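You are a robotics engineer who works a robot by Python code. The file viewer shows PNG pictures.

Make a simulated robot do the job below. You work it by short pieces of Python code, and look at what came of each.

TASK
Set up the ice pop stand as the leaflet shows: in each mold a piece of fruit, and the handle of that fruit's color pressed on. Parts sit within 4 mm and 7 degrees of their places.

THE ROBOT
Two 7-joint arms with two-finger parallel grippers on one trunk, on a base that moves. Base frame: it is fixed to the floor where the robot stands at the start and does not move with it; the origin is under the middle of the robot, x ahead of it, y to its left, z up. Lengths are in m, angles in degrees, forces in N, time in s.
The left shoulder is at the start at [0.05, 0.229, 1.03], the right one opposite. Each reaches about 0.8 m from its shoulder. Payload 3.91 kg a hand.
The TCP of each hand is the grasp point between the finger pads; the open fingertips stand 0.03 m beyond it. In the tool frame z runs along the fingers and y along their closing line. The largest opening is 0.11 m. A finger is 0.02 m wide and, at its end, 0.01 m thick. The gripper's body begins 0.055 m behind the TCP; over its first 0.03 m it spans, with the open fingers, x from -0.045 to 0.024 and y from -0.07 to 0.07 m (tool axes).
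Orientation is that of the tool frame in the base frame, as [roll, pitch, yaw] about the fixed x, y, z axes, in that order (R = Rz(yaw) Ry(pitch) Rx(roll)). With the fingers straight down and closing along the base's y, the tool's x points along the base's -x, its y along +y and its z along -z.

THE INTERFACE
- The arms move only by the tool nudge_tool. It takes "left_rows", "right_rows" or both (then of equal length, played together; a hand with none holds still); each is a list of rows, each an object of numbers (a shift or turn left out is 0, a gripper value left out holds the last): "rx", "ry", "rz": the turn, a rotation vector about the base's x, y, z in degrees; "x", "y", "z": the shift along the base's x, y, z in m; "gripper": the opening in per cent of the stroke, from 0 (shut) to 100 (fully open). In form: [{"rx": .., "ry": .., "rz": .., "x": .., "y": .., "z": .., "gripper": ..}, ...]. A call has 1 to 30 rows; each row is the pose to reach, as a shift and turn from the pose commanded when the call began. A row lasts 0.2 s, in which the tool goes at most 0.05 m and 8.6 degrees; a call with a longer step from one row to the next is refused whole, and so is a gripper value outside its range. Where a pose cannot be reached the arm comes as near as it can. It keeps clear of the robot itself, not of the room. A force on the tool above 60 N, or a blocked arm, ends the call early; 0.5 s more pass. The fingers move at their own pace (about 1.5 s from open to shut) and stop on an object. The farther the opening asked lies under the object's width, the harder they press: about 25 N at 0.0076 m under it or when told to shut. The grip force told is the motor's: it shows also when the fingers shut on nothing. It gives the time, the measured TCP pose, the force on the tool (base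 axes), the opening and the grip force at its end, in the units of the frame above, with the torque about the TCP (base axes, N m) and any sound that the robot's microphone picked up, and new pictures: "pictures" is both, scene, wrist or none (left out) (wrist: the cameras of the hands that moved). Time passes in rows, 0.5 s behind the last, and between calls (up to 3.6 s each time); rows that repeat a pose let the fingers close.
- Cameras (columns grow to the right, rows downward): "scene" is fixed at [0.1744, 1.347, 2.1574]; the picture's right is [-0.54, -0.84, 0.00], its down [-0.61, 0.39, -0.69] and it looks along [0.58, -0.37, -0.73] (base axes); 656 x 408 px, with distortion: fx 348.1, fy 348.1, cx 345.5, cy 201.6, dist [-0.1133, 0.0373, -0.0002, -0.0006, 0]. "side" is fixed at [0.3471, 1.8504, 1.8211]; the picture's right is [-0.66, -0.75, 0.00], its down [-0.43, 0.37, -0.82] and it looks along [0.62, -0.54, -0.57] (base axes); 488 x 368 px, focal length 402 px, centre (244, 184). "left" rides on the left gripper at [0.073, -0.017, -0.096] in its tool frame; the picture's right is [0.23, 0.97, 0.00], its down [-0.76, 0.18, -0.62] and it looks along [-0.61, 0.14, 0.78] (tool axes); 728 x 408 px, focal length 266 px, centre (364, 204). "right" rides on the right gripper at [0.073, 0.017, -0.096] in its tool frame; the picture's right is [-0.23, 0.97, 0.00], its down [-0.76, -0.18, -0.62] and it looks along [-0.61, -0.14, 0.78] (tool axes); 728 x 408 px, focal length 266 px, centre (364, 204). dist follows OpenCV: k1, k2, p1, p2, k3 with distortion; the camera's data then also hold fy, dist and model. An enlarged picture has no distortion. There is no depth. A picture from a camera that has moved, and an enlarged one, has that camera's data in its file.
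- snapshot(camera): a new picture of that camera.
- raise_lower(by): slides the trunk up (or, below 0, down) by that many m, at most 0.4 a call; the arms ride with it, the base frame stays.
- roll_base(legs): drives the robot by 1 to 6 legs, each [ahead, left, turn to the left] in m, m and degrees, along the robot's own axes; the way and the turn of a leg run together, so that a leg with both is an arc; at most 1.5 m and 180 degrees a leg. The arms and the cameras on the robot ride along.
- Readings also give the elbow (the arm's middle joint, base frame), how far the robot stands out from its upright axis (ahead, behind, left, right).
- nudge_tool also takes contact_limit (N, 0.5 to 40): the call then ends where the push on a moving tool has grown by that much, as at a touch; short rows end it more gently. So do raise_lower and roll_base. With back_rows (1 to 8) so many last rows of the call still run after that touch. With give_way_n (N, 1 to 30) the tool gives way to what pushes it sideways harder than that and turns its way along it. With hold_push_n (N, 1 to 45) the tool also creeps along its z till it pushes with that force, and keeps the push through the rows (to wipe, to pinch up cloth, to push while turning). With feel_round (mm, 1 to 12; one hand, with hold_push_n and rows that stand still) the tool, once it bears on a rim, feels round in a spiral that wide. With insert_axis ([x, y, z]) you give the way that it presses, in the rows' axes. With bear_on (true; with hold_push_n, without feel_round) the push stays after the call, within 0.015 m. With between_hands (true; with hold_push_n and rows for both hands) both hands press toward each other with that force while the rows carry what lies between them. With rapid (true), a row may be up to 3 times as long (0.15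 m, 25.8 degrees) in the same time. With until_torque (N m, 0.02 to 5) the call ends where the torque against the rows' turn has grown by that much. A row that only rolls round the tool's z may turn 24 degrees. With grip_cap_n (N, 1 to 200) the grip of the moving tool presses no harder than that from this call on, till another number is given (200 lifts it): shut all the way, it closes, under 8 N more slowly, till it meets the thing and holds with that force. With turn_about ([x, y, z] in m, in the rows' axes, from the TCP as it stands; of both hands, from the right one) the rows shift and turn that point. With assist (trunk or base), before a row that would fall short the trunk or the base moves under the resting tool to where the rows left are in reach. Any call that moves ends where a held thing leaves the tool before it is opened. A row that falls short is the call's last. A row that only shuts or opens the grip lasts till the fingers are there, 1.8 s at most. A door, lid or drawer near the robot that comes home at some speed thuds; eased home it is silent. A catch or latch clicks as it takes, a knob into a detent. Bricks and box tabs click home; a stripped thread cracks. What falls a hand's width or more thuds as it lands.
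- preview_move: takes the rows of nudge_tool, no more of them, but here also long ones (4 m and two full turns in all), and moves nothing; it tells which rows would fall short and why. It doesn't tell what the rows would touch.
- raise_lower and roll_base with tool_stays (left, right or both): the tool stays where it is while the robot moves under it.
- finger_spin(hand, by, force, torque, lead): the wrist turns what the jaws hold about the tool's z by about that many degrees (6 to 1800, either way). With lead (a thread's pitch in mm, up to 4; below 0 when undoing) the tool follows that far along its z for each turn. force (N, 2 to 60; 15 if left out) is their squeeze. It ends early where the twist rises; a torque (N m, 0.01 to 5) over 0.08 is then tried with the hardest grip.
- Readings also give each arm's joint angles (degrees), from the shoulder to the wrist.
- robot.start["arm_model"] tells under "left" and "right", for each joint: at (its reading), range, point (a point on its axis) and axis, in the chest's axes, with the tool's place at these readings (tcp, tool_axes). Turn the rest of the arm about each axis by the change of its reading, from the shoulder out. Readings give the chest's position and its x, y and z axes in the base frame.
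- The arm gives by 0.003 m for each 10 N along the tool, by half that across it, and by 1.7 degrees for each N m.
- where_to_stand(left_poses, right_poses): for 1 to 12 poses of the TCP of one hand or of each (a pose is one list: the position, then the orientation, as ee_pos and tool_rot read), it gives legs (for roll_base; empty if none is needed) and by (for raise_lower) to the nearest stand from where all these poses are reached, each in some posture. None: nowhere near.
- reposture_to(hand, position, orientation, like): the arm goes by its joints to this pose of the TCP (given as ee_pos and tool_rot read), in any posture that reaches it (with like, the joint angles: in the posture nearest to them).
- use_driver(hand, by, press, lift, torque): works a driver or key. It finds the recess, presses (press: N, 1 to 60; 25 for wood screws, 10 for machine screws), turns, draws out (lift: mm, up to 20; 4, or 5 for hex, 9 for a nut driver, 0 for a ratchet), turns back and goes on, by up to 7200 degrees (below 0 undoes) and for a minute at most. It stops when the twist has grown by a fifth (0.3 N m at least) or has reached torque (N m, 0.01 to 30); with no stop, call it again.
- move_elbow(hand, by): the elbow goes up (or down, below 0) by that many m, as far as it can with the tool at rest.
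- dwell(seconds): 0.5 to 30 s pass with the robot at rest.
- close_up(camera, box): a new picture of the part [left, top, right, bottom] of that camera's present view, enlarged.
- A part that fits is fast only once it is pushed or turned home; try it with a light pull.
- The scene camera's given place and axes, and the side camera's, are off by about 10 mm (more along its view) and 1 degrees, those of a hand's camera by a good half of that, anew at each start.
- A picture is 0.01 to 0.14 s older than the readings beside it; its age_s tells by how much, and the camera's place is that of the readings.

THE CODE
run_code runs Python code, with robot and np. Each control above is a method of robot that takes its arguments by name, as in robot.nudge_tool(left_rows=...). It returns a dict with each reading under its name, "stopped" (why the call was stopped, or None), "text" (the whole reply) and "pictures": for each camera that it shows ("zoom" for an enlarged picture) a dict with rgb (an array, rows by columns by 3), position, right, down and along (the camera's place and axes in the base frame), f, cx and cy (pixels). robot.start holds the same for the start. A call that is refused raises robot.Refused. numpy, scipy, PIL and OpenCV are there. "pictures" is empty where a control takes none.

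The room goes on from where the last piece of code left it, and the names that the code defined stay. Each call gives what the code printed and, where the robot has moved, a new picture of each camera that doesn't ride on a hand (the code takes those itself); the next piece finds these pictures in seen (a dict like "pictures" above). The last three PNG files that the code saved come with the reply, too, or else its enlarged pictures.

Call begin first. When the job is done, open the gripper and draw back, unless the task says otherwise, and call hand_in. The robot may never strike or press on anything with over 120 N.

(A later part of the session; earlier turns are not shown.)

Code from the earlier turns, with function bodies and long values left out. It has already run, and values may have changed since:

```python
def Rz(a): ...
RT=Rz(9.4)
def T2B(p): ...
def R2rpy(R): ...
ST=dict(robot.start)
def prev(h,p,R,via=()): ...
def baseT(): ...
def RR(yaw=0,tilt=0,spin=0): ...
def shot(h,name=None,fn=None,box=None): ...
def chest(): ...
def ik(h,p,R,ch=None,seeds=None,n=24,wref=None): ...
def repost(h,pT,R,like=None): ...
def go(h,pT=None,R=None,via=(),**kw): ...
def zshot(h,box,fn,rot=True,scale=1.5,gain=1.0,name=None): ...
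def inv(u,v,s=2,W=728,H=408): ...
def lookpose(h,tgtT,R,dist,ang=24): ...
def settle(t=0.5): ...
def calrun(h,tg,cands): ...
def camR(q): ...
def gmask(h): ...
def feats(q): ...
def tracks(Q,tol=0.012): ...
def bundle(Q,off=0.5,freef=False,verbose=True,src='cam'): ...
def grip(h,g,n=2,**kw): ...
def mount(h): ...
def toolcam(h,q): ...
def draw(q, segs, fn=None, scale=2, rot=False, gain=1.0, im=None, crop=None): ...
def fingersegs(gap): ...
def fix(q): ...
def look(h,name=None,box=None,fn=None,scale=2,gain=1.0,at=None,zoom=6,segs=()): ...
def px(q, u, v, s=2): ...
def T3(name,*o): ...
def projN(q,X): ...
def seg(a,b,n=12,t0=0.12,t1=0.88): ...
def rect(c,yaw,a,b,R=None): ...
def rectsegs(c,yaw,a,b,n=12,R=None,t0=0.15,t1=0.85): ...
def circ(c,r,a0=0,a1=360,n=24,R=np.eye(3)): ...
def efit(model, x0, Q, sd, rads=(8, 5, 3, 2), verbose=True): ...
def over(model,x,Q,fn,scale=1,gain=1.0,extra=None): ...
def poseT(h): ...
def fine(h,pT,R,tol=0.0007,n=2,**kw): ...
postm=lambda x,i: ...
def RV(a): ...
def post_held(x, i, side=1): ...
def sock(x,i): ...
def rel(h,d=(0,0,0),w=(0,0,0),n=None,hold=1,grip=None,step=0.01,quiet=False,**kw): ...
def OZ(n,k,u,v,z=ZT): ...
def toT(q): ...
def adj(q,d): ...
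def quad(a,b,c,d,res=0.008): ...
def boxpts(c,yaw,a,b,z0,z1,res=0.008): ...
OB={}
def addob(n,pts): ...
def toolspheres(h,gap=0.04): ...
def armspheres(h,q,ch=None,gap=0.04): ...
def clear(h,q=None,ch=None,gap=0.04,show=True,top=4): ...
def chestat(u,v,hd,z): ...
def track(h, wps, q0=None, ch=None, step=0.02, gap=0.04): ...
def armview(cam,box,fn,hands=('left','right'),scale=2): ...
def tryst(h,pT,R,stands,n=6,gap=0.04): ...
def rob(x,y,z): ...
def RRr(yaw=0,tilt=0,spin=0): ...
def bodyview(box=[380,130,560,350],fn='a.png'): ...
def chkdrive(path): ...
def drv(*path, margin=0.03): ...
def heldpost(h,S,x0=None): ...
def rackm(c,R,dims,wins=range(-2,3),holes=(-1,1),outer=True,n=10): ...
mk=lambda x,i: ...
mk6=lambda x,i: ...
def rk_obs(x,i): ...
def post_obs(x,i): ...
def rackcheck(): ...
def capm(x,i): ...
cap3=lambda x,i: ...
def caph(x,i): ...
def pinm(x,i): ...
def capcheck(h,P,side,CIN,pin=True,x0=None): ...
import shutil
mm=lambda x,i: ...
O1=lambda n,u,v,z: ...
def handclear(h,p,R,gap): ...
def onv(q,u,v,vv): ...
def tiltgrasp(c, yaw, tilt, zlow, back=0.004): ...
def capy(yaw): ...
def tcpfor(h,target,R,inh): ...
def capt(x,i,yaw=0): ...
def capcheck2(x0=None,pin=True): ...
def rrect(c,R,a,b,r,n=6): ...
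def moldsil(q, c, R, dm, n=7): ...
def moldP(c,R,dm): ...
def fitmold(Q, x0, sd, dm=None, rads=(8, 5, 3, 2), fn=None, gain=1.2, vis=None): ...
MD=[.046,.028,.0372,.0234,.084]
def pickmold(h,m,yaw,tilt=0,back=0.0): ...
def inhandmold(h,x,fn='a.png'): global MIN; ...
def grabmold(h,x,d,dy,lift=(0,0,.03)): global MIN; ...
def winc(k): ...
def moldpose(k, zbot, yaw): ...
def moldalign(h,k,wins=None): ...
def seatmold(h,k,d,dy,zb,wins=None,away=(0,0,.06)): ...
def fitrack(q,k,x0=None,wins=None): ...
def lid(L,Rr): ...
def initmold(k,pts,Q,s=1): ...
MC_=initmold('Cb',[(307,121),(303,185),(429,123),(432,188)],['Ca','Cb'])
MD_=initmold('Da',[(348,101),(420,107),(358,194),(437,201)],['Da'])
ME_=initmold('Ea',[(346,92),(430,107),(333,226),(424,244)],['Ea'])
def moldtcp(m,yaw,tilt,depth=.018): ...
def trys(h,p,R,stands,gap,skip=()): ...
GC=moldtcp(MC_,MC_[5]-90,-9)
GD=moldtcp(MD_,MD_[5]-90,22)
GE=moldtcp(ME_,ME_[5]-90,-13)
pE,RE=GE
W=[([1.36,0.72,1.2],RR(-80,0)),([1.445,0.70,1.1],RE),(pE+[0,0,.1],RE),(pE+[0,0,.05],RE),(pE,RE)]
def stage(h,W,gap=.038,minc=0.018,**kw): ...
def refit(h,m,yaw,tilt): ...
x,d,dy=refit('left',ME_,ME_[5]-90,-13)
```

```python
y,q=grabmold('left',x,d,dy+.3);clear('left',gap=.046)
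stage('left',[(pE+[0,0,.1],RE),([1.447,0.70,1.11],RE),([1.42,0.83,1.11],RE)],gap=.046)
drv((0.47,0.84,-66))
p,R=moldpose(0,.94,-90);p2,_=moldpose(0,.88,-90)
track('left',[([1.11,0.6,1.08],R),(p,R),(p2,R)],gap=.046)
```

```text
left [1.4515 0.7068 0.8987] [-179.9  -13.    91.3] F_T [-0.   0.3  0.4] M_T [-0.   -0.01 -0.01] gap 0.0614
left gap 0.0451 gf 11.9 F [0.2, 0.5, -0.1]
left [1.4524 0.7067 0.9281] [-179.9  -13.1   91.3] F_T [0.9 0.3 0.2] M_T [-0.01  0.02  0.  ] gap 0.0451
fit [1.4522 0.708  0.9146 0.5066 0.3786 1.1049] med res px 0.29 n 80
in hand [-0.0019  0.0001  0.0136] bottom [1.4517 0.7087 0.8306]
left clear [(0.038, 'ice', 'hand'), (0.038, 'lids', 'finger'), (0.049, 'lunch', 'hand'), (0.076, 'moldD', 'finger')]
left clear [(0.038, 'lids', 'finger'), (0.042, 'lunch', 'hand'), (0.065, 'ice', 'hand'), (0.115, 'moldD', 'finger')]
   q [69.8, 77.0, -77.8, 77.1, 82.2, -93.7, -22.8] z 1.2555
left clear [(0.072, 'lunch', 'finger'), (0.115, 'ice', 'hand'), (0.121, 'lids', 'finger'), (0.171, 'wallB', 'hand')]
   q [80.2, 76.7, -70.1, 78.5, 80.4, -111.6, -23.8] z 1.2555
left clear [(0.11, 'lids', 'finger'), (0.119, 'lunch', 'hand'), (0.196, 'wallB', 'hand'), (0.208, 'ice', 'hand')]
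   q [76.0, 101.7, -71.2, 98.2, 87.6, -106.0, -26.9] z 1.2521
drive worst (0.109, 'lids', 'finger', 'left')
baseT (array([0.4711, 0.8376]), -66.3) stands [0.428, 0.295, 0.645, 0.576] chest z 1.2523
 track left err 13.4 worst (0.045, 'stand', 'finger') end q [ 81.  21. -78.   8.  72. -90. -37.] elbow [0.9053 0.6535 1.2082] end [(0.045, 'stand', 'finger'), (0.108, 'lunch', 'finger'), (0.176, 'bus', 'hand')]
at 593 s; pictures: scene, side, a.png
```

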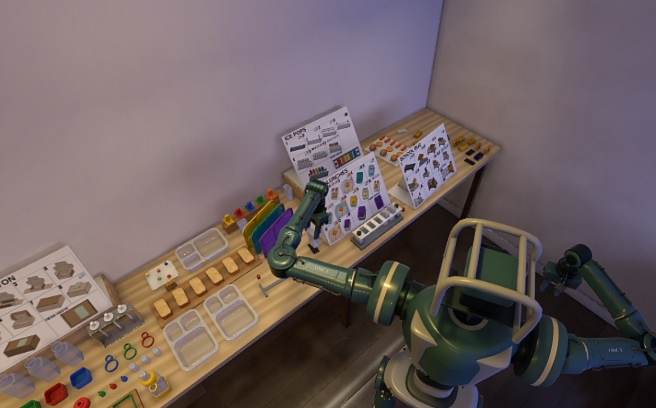

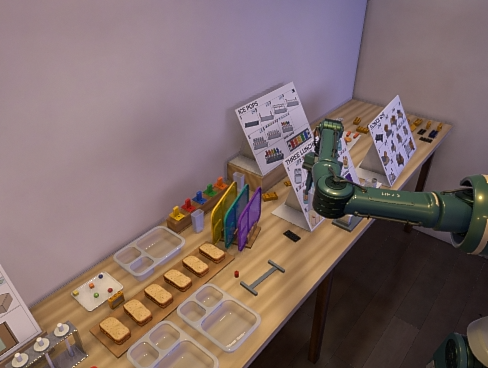

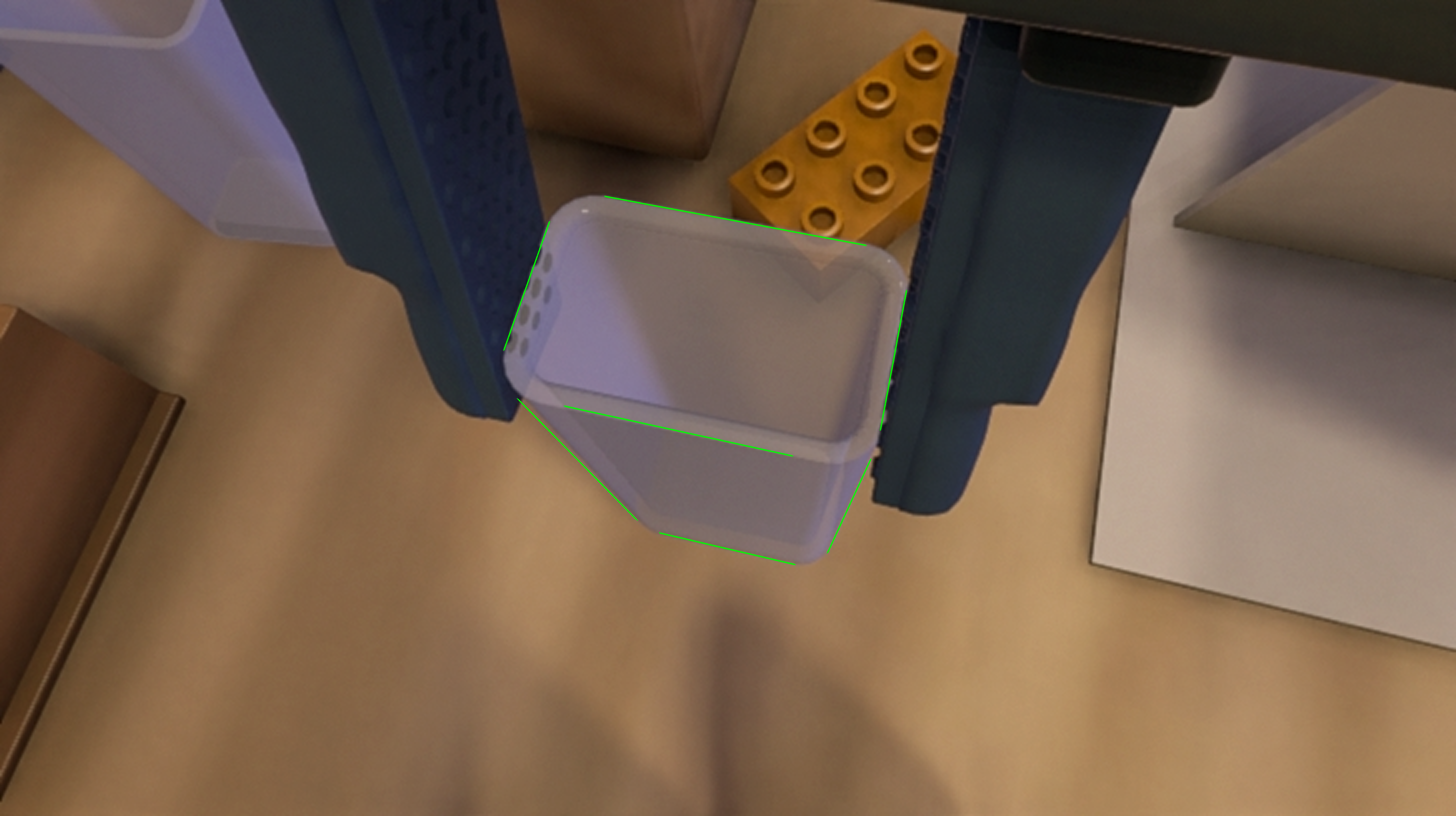

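```python
OZ('cabinet','leg2',1268,487,0);OZ('cabinet','leg2',690,280,0);OZ('cabinet','leg1',1450,690,0)
drv((0.47,0.62,-66))
track('left',[(p,R),(p2,R)],gap=.046)
stage('left',[(p,R),(p2,R)],gap=.046,hold=2);settle()
d,dy,zb=moldalign('left',0)
```

```text
cabinet [-0.5443  1.4584  0.    ]
cabinet [-0.5076 -0.565   0.    ]
cabinet [-0.5368  1.2147  0.    ]
drive worst (0.163, 'lunch', 'finger', 'left')
baseT (array([0.4698, 0.6243]), -66.3) stands [0.428, 0.295, 0.645, 0.576] chest z 1.2515
 track left err 0.0 worst (0.044, 'stand', 'finger') end q [ 68.  73. -77.  80.  81. -93. -16.] elbow [1.0091 0.6926 1.2132] end [(0.044, 'stand', 'finger'), (0.102, 'lunch', 'finger'), (0.164, 'bus', 'hand')]
left clear [(0.103, 'stand', 'finger'), (0.132, 'lunch', 'finger'), (0.175, 'bus', 'hand'), (0.351, 'ice', 'finger')]
   q [71.6, 74.1, -71.7, 82.7, 81.0, -102.0, -15.9] z 1.2515
left clear [(0.042, 'stand', 'finger'), (0.102, 'lunch', 'finger'), (0.163, 'bus', 'hand'), (0.332, 'ice', 'hand')]
   q [64.7, 72.5, -73.6, 80.2, 80.3, -93.0, -16.7] z 1.2523
fit [ 1.1132  0.4585  0.9624  1.7583  1.8753 -0.3304] med res px 0.22 n 68
in hand [-0.0015  0.0002  0.013 ] bottom [1.1105 0.4611 0.8785]
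fit [1.114  0.4575 0.0206] med res px 0.24 n 81
window [1.114  0.4575] need bottom [ 3.4584 -3.5733] need top [ 0.71   -0.9963] dyaw 0.3509810211937321 bottom z 0.8784842596051724
at 599 s; pictures: scene, side, a.png
```

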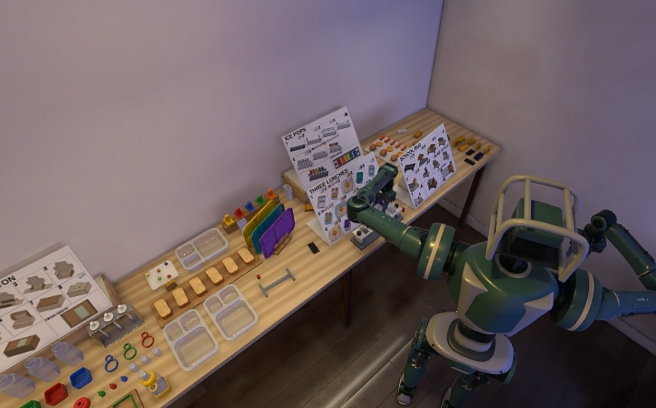

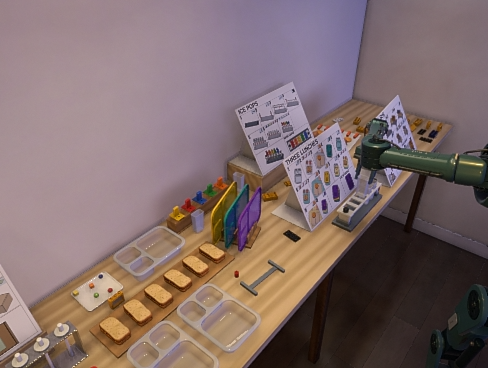

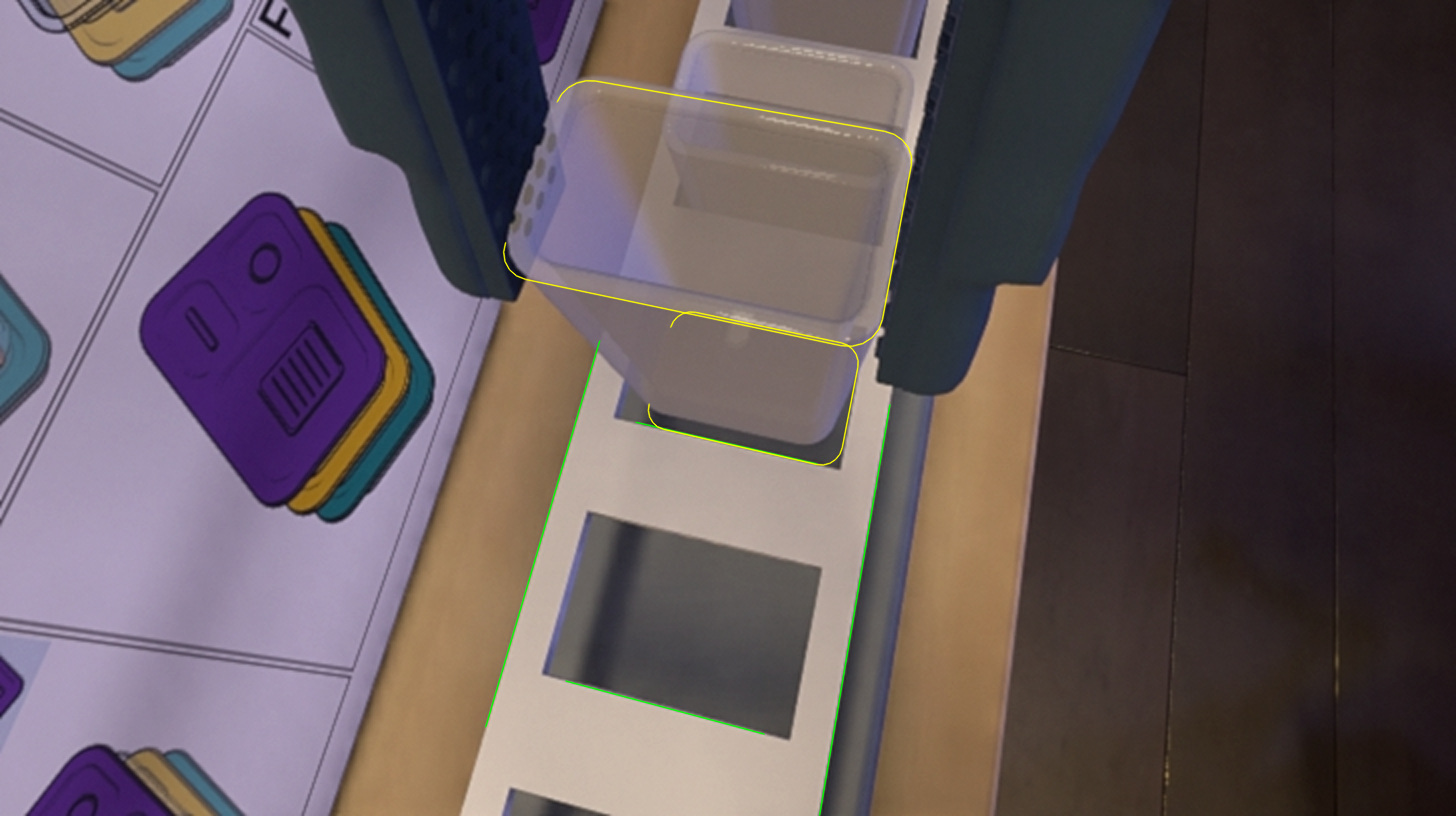

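```python
Rm=RV([y[3],y[4],0])@Rz(y[5]);MIN=(q['Rtool'].T@(y[:3]-q['ptool']),q['Rtool'].T@Rm)
def moldalign(h,k,wins=None):
    q2=look(h,'rk',at=winc(k)+[0,.012,.025],zoom=1.9)
    top=q2['ptool']+q2['Rtool']@MIN[0];Rm=q2['Rtool']@MIN[1]
    x,sg=fitrack(q2,k);w=x[:2]+Rz(x[2])[:2,:2]@[0,k*.046]
    bot=top-Rm[:,2]*MD[4];mid=top-Rm[:,2]*.045;P=moldP(top,Rm,MD)
    draw(q2,[(s,(0,255,0)) for s in sg]+[(P[24:48],(255,255,0)),(P[48:],(255,255,0))],'a.png',2,True,1.2)
    dyaw=(x[2]-np.degrees(np.arctan2(Rm[1,0],Rm[0,0]))+90)%180-90
    print('window',w,'need bottom',(w-bot[:2])*1000,'need top',(w-top[:2])*1000,'dyaw',dyaw,'bottom z',bot[2]);return w-mid[:2],dyaw,bot[2]
d,dy,zb=moldalign('left',0);shutil.copy('a.png','c.png')
assert np.abs(d).max()<.003
seatmold('left',0,d,dy,zb)
```

```text
fit [1.114  0.4575 0.015 ] med res px 0.25 n 82
window [1.114  0.4575] need bottom [ 1.0369 -0.5023] need top [ 0.7577 -0.6885] dyaw 0.344085862199492 bottom z 0.8777294713724497
left [1.1145 0.4557 0.9339] [179.9 -12.6  90.4] F_T [ 0.6  0.  -0.2] M_T [-0.01  0.01 -0.03] gap 0.0451
fit [ 1.1142  0.4575 -0.0661] med res px 0.23 n 74
window [1.1142 0.4575] need bottom [-0.7165  0.747 ] need top [-1.0235  0.6053] dyaw -0.2250529558214538 bottom z 0.8372543015923
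STOPPED: stopped in row 16 (left hand): the force on the tool changed by as much as was asked; the commanded pose now lies on the row's line, as far along as the tool got
left [1.1139 0.4568 0.9139] [179.9 -12.5  90.3] F_T [0.2 0.6 0.3] M_T [ 0.01  0.01 -0.04] gap 0.0451
mold top z 0.9002495026312116
left gap 0.064 gf 0.1 F [0.2, 0.0, 0.5]
left [1.1123 0.4568 0.9734] [179.9 -12.5  90.3] F_T [ 0.1 -0.6  0.1] M_T [-0.01  0.02  0.02] gap 0.064
at 610 s; pictures: scene, side, c.png, a.png, b.png
```

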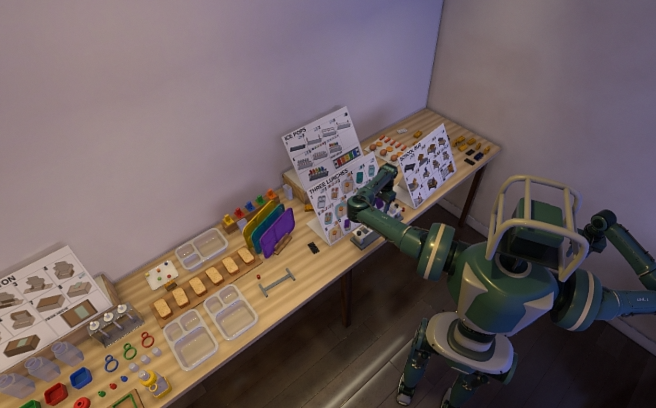

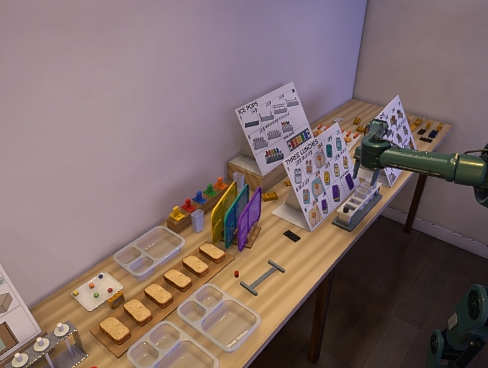

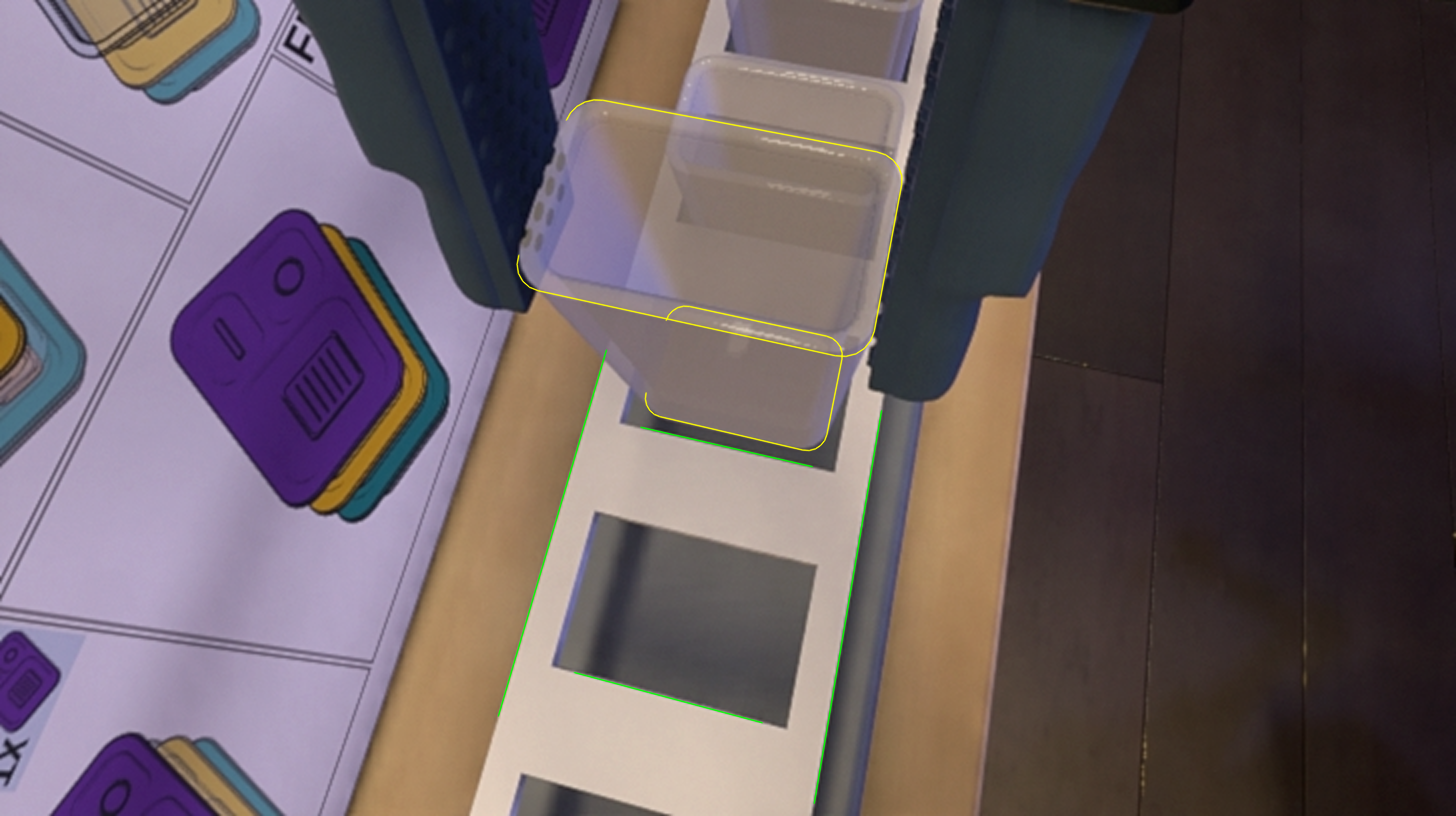

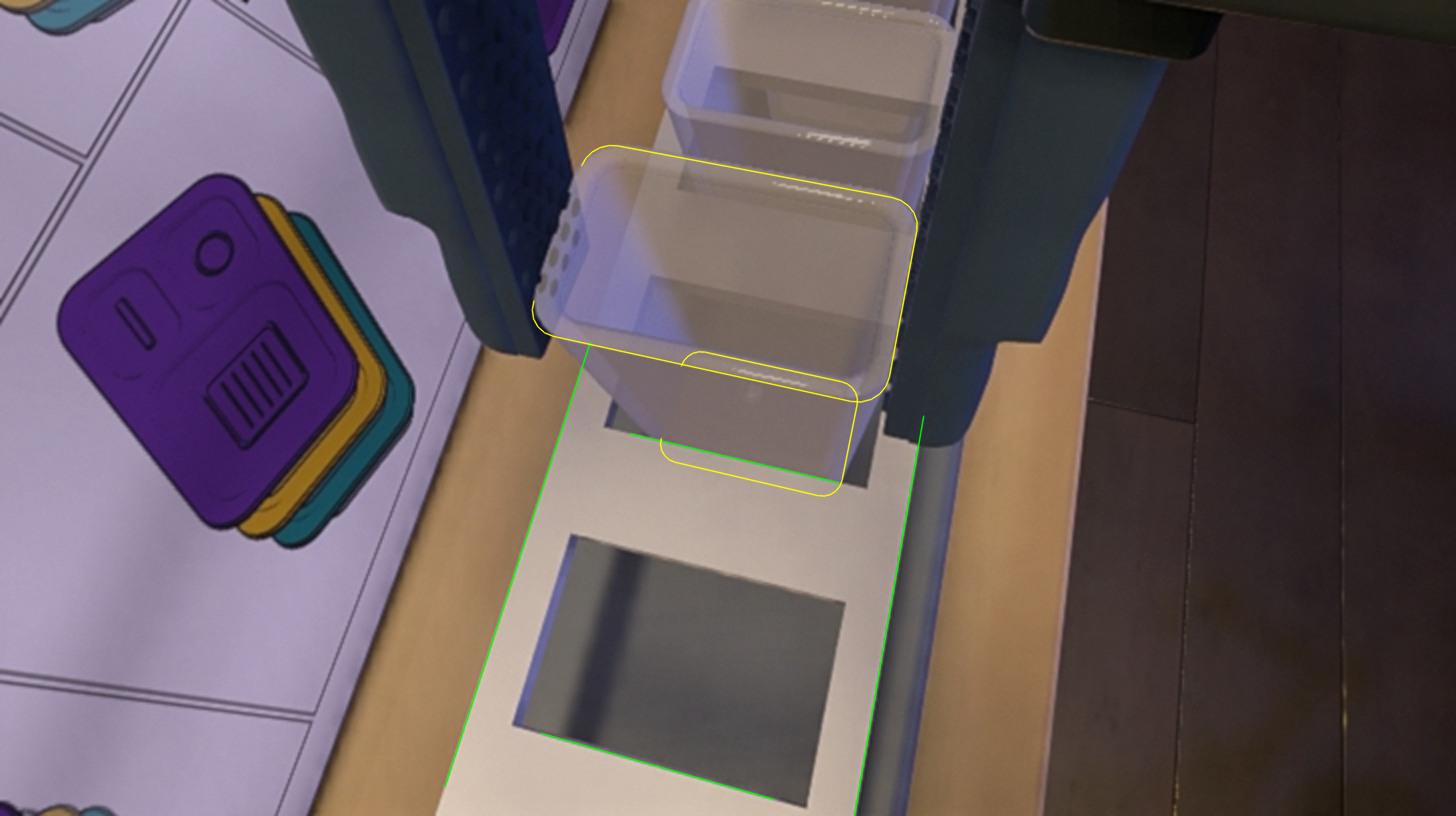

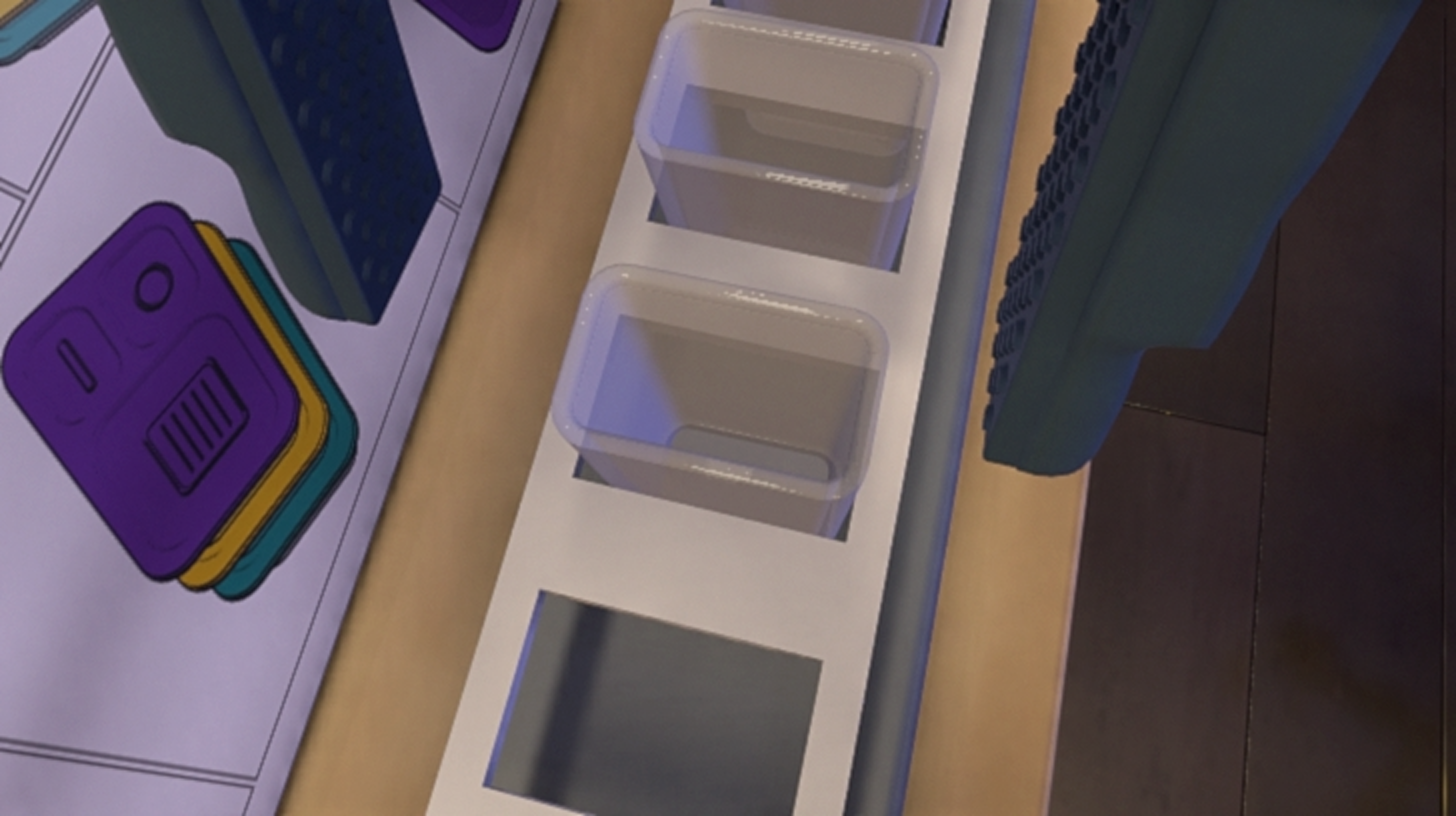

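```python
import inspect
print(baseT(),poseT('left')[0])
print(list(OB.keys()))
```

```text
(array([0.4698, 0.6239]), -66.3) [1.1124 0.4572 0.9737]
['lunch', 'bus', 'ice', 'wallB', 'wallR', 'stand', 'eggs', 'lids', 'handles', 'moldD', 'moldC']
at 610 s; pictures: none, as the robot has not moved
```

```python
stage('left',[((1.11,0.47,1.06),RR(-85,0)),((1.13,0.60,1.17),RR(-70,22))],gap=.062,grip=56)
print(chkdrive([(0.47,0.80,-66),(0.47,0.80,-80),(0.78,0.80,-80)]))
for t in (22,25,28):
    p,R=moldtcp(MD_,MD_[5]-90,t);trys('left',p,R,[(0.78,0.80,-80),(0.78,0.85,-75),(0.78,0.9,-70)],.062,skip=['moldD'])
```

```text
left clear [(0.126, 'stand', 'finger'), (0.138, 'lunch', 'finger'), (0.213, 'bus', 'hand'), (0.355, 'ice', 'finger')]
   q [69.1, 84.6, -67.6, 91.3, 88.0, -91.5, -12.2] z 1.2524
left T [1.1287 0.6006 1.1672] rpyT [179.8  21.7 109.6] F [-0.1, 0.2, -0.4] gap 0.0615 gf 0.1 q [80.6, 116.0, -68.9, 102.5, 102.6, -80.5, -15.9] elbT [0.9162 0.8925 1.2829]
   err mm 3.2 deg 0.5
left clear [(0.175, 'lunch', 'finger'), (0.234, 'stand', 'finger'), (0.307, 'lids', 'finger'), (0.368, 'bus', 'finger')]
   q [80.6, 116.0, -68.9, 102.5, 102.6, -80.5, -15.9] z 1.256
(0.069, 'lunch', 'finger', 'left')
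hand [1.5815 0.665  0.9006] [(0.019, 'ice'), (0.029, 'lids'), (0.037, 'wallB')]
Traceback (most recent call last):
  File "code112", line 4, in <module>
    p,R=moldtcp(MD_,MD_[5]-90,t);trys('left',p,R,[(0.78,0.80,-80),(0.78,0.85,-75),(0.78,0.9,-70)],.062,skip=['moldD'])
                                 ~~~~^^^^^^^^^^^^^^^^^^^^^^^^^^^^^^^^^^^^^^^^^^^^^^^^^^^^^^^^^^^^^^^^^^^^^^^^^^^^^^^^^
  File "code103", line 10, in trys
    ch=chestat(*s);o=ik(h,T2B(p),R,ch,seeds=[np.array([a,80,b,55,100,-55,0.]) for a,b in((60,-85),(30,-60),(80,-110))],n=0)
TypeError: chestat() missing 1 required positional argument: 'z'
at 614 s; pictures: scene, side
```

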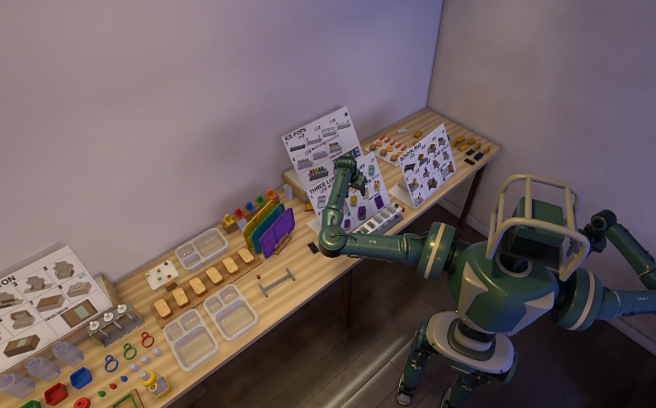

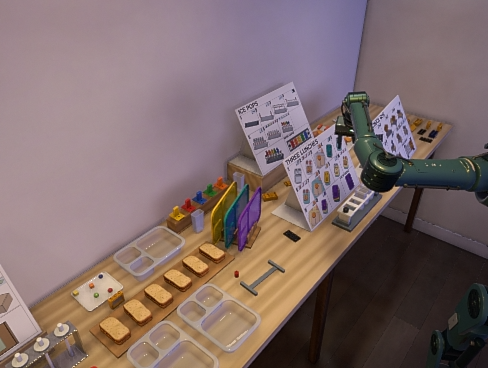

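```python
for t in (22,26):
    p,R=moldtcp(MD_,MD_[5]-90,t);trys('left',p,R,[(0.78,0.80,-80,1.256),(0.78,0.85,-75,1.256),(0.78,0.9,-70,1.256),(0.78,0.85,-75,1.2)],.062,skip=['moldD'])
print(chkdrive([(0.47,0.85,-66),(0.47,0.85,-75),(0.78,0.85,-75)]))
```

```text
hand [1.5815 0.665  0.9006] [(0.019, 'ice'), (0.029, 'lids'), (0.037, 'wallB')]
   (0.78, 0.8, -80, 1.256) [-11.  80. -16.  38. 128. -56. -69.] [1.3152 0.8357 1.1942] [(0.069, 'wallB'), (0.073, 'ice')]
   (0.78, 0.8, -80, 1.256) [ -1.  83. -36.  38. 140. -53. -72.] [1.3186 0.8282 1.207 ] [(0.069, 'wallB'), (0.073, 'ice')]
   (0.78, 0.85, -75, 1.256) [ 37.  69. -44.  29. 107. -61. -63.] [1.3114 0.8532 1.1662] [(0.069, 'wallB'), (0.073, 'ice')]
   (0.78, 0.85, -75, 1.256) [ 43.  71. -61.  29. 119. -59. -64.] [1.3143 0.8511 1.1767] [(0.069, 'wallB'), (0.073, 'ice')]
   (0.78, 0.9, -70, 1.256) none
   (0.78, 0.85, -75, 1.2) [ 39.  78. -50.  41. 110. -63. -56.] [1.3195 0.8809 1.1469] [(0.069, 'wallB'), (0.073, 'ice')]
   (0.78, 0.85, -75, 1.2) [ 49.  79. -66.  41. 117. -61. -57.] [1.3212 0.8786 1.1569] [(0.069, 'wallB'), (0.073, 'ice')]
hand [1.5814 0.666  0.9004] [(0.019, 'ice'), (0.027, 'lids'), (0.038, 'wallB')]
   (0.78, 0.8, -80, 1.256) [-15.  69.  19.  39. 100. -64. -68.] [1.2998 0.8502 1.1495] [(0.07, 'wallB'), (0.073, 'lids')]
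   (0.78, 0.8, -80, 1.256) [ -7.  84. -34.  39. 150. -51. -78.] [1.3184 0.8328 1.2095] [(0.07, 'wallB'), (0.083, 'lids')]
   (0.78, 0.85, -75, 1.256) [ 30.  70. -38.  31. 111. -59. -66.] [1.3107 0.8656 1.1637] [(0.07, 'wallB'), (0.076, 'lids')]
   (0.78, 0.85, -75, 1.256) [ 39.  73. -59.  31. 125. -56. -68.] [1.3146 0.8627 1.1774] [(0.07, 'wallB'), (0.079, 'lids')]
   (0.78, 0.9, -70, 1.256) none
   (0.78, 0.85, -75, 1.2) [ 32.  80. -46.  42. 117. -59. -59.] [1.3189 0.8918 1.1486] [(0.07, 'wallB'), (0.074, 'lids')]
   (0.78, 0.85, -75, 1.2) [ 40.  81. -58.  42. 121. -58. -60.] [1.3202 0.89   1.1556] [(0.07, 'wallB'), (0.075, 'lids')]
(0.069, 'lunch', 'finger', 'left')
at 614 s; pictures: none, as the robot has not moved
```

```python
drv((0.47,0.82,-66),(0.47,0.82,-77),(0.775,0.82,-77))
print(poseT('left')[0],ST['left_joint angles'])
p,R=moldtcp(MD_,MD_[5]-90,22)
keep=OB.pop('moldD')
W=[((1.5,0.72,1.15),R),((1.56,0.69,1.05),R),(p+[0,0.005,.05],R)]
for i in range(1,4): track('left',W[:i],gap=.062)
print(prev('left',T2B(W[-1][0]),R,[(T2B(a),b) for a,b in W[:-1]]))
```

```text
drive worst (0.068, 'lunch', 'finger', 'left')
baseT (array([0.4695, 0.8207]), -66.3) stands [0.428, 0.295, 0.653, 0.576] chest z 1.2556
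baseT (array([0.4685, 0.8173]), -77.10000000000001) stands [0.428, 0.295, 0.653, 0.576] chest z 1.2555
baseT (array([0.7796, 0.8206]), -77.10000000000001) stands [0.428, 0.295, 0.653, 0.576] chest z 1.2552
[1.4188 0.676  1.1673] [80.7, 116.1, -68.9, 102.4, 102.7, -80.5, -16.0]
 track left err 0.0 worst (0.09, 'lunch', 'finger') end q [ 81. 113. -73.  82. 105. -82. -37.] elbow [1.2737 0.9916 1.2766] end [(0.112, 'ice', 'finger'), (0.118, 'wallB', 'hand'), (0.131, 'lunch', 'finger')]
 track left err 0.0 worst (0.058, 'wallB', 'hand') end q [ 80. 100. -89.  62. 113. -68. -50.] elbow [1.305  0.9287 1.2616] end [(0.058, 'wallB', 'hand'), (0.059, 'ice', 'finger'), (0.118, 'lids', 'finger')]
 track left err 0.0 worst (0.033, 'ice', 'hand') end q [  70.   86. -103.   43.  137.  -56.  -65.] elbow [1.3203 0.8598 1.2373] end [(0.033, 'ice', 'hand'), (0.037, 'wallB', 'hand'), (0.048, 'lids', 'hand')]
every row is in reach
at 621 s; pictures: scene, side
```

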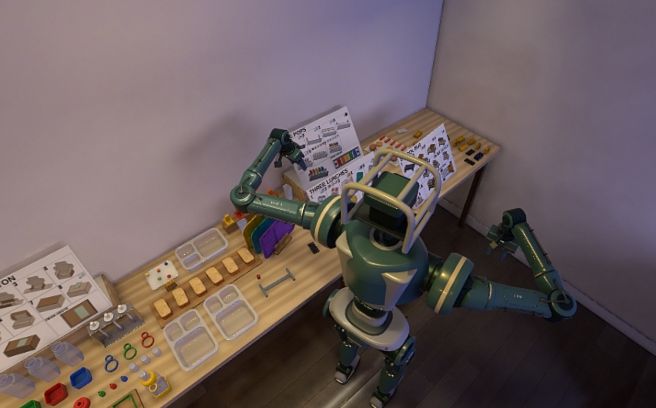

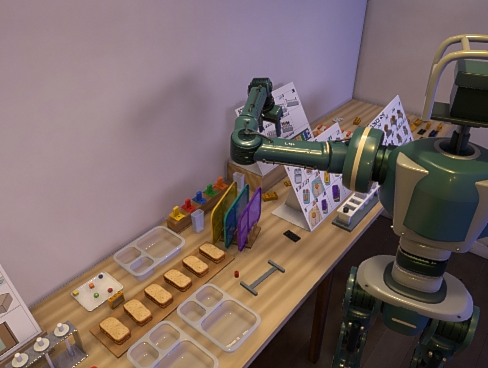

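```python
stage('left',W[:2],gap=.062)
settle();q=look('left','d0',fn='b.png')
p,R=moldtcp(MD_,MD_[5]-90,22)
print(q['ptool'],R2rpy(q['Rtool']))
```

```text
left clear [(0.112, 'ice', 'finger'), (0.118, 'wallB', 'hand'), (0.131, 'lunch', 'finger'), (0.162, 'lids', 'finger')]
   q [80.4, 113.7, -72.9, 82.3, 105.7, -81.0, -37.0] z 1.2552
left clear [(0.057, 'ice', 'finger'), (0.057, 'wallB', 'hand'), (0.121, 'lids', 'finger'), (0.127, 'handles', 'finger')]
   q [78.4, 99.8, -87.8, 60.9, 113.0, -68.1, -49.8] z 1.2552
[1.5616 0.6878 1.0515] [np.float64(179.90299105830334), np.float64(22.015964844014622), np.float64(96.60127216205495)]
at 624 s; pictures: scene, side, b.png
```

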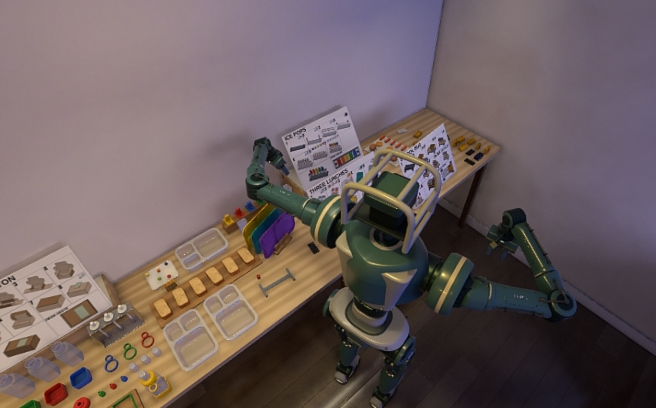

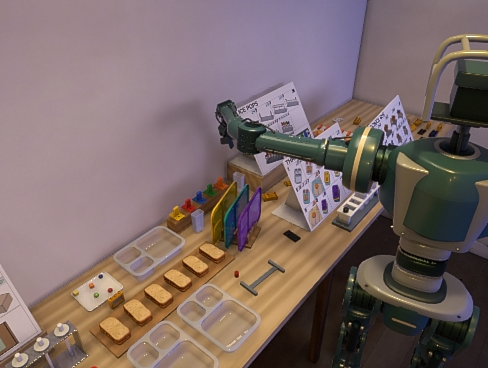

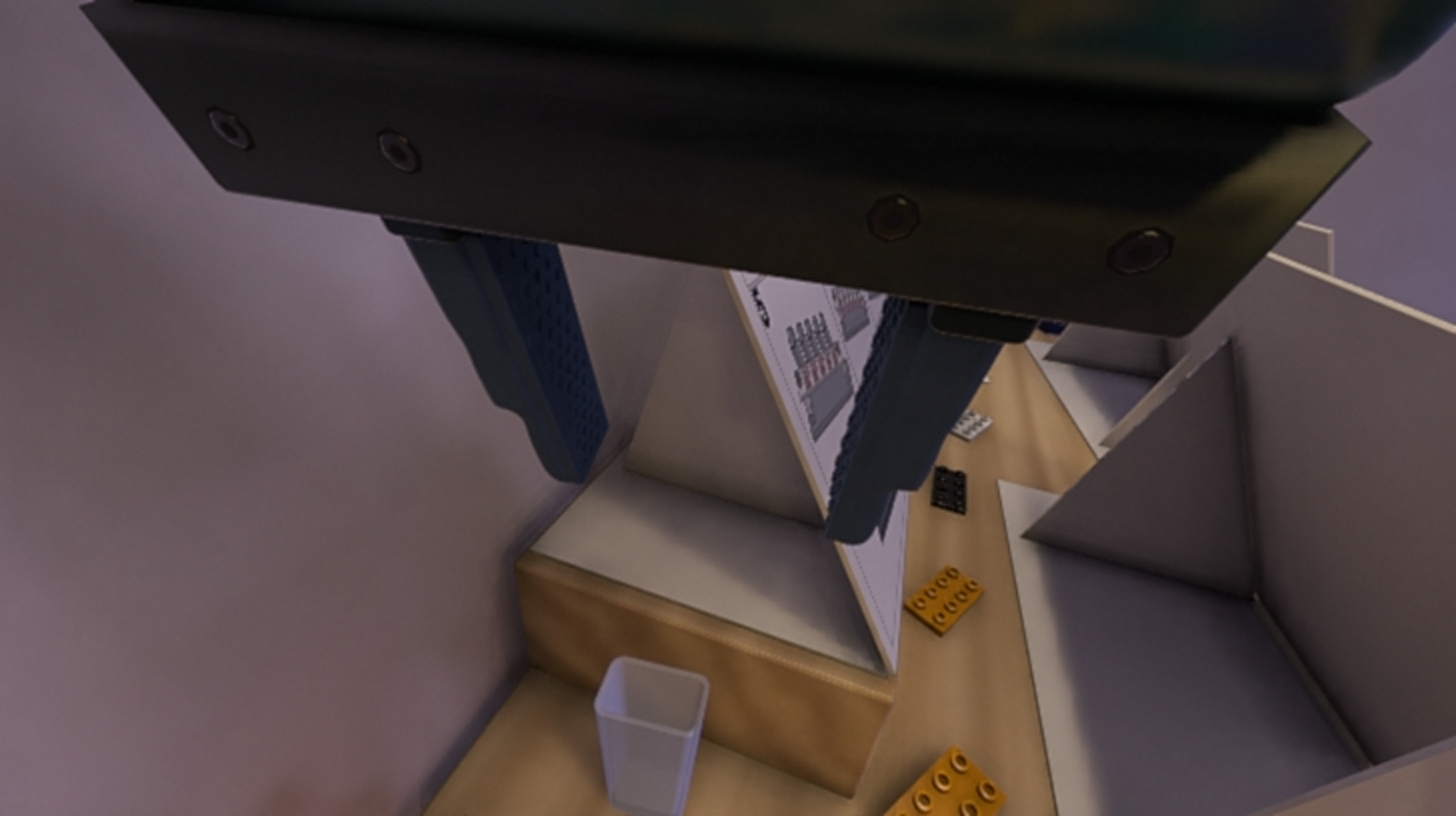

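```python
stage('left',W[2:],gap=.062,hold=2)
x,d,dy=refit('left',MD_,MD_[5]-90,22)
```

```text
left T [1.5811 0.6724 0.9524] rpyT [179.9  22.1  96.6] F [-0.1, 0.2, 0.5] gap 0.0615 gf 0.1 q [68.8, 86.9, -101.9, 44.1, 135.9, -55.4, -64.6] elbT [1.319  0.8635 1.2367]
   err mm 3.1 deg 0.1
left clear [(0.035, 'ice', 'hand'), (0.038, 'wallB', 'hand'), (0.047, 'lids', 'hand'), (0.06, 'handles', 'finger')]
   q [68.8, 86.9, -101.9, 44.1, 135.9, -55.4, -64.6] z 1.2552
fit [1.585  0.6592 0.887  0.0217 0.0181 7.6385] med res px 0.27 n 80
dyaw 0.946925172867779 shift [ 0.0034 -0.0075 -0.0515] [np.float64(179.86270887763138), np.float64(22.017777961451177), np.float64(96.57827973118226)]
at 626 s; pictures: scene, side, a.png
```

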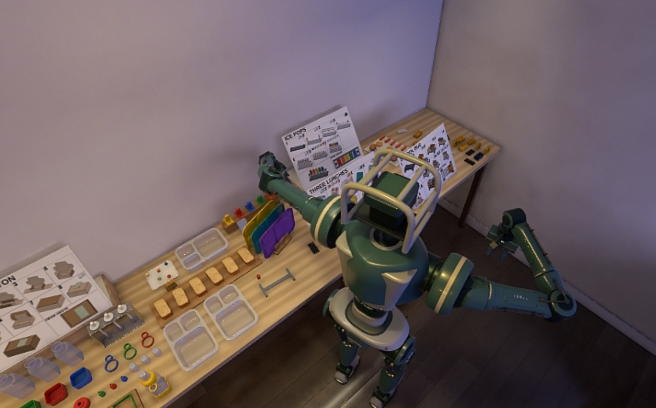

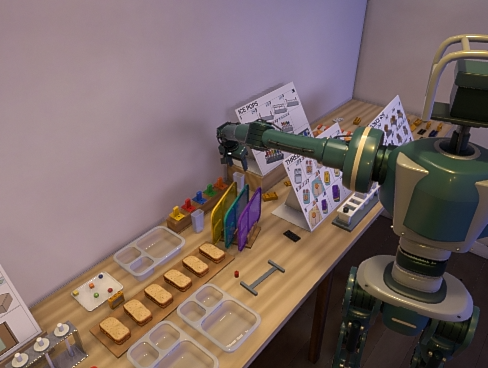

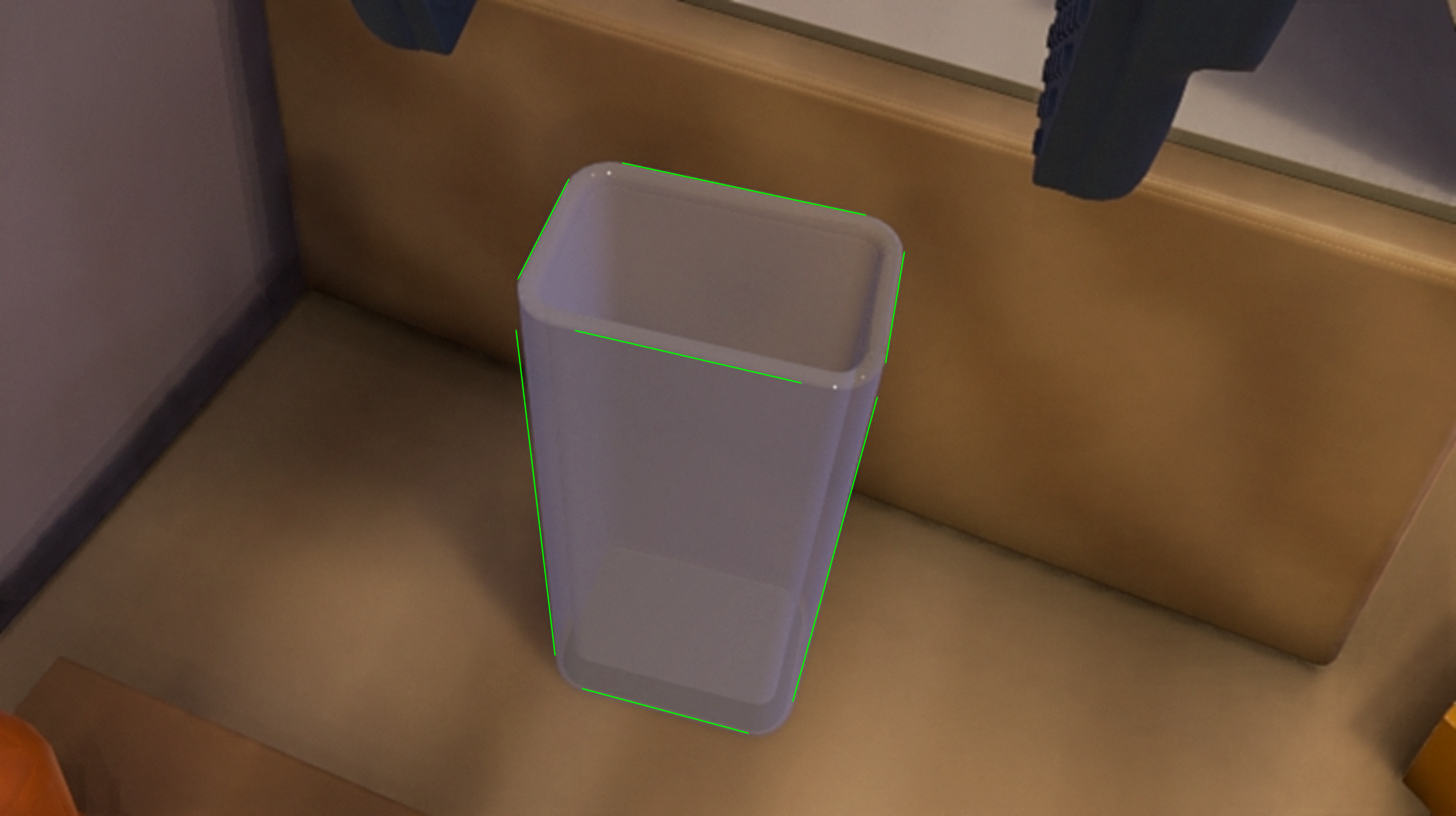

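```python
y,q=grabmold('left',x,d,dy,lift=(0,.003,.03));clear('left',gap=.046)
```

```text
left [1.5832 0.6658 0.9004] [-180.    22.    97.6] F_T [-0.4  0.7  0.1] M_T [ 0.01 -0.02  0.04] gap 0.0615
left gap 0.0452 gf 11.9 F [-0.2, 0.5, 0.7]
left [1.5838 0.6667 0.9277] [-179.6   21.6   97.7] F_T [0.1 0.4 1.2] M_T [-0.03  0.01  0.03] gap 0.0452
fit [1.5847 0.6599 0.9147 0.4459 0.5839 7.6533] med res px 0.25 n 79
in hand [-0.0016 -0.      0.015 ] bottom [1.5838 0.6606 0.8307]
left clear [(0.027, 'ice', 'finger'), (0.034, 'wallB', 'hand'), (0.037, 'lids', 'hand'), (0.053, 'handles', 'finger')]
at 633 s; pictures: scene, side, a.png
```

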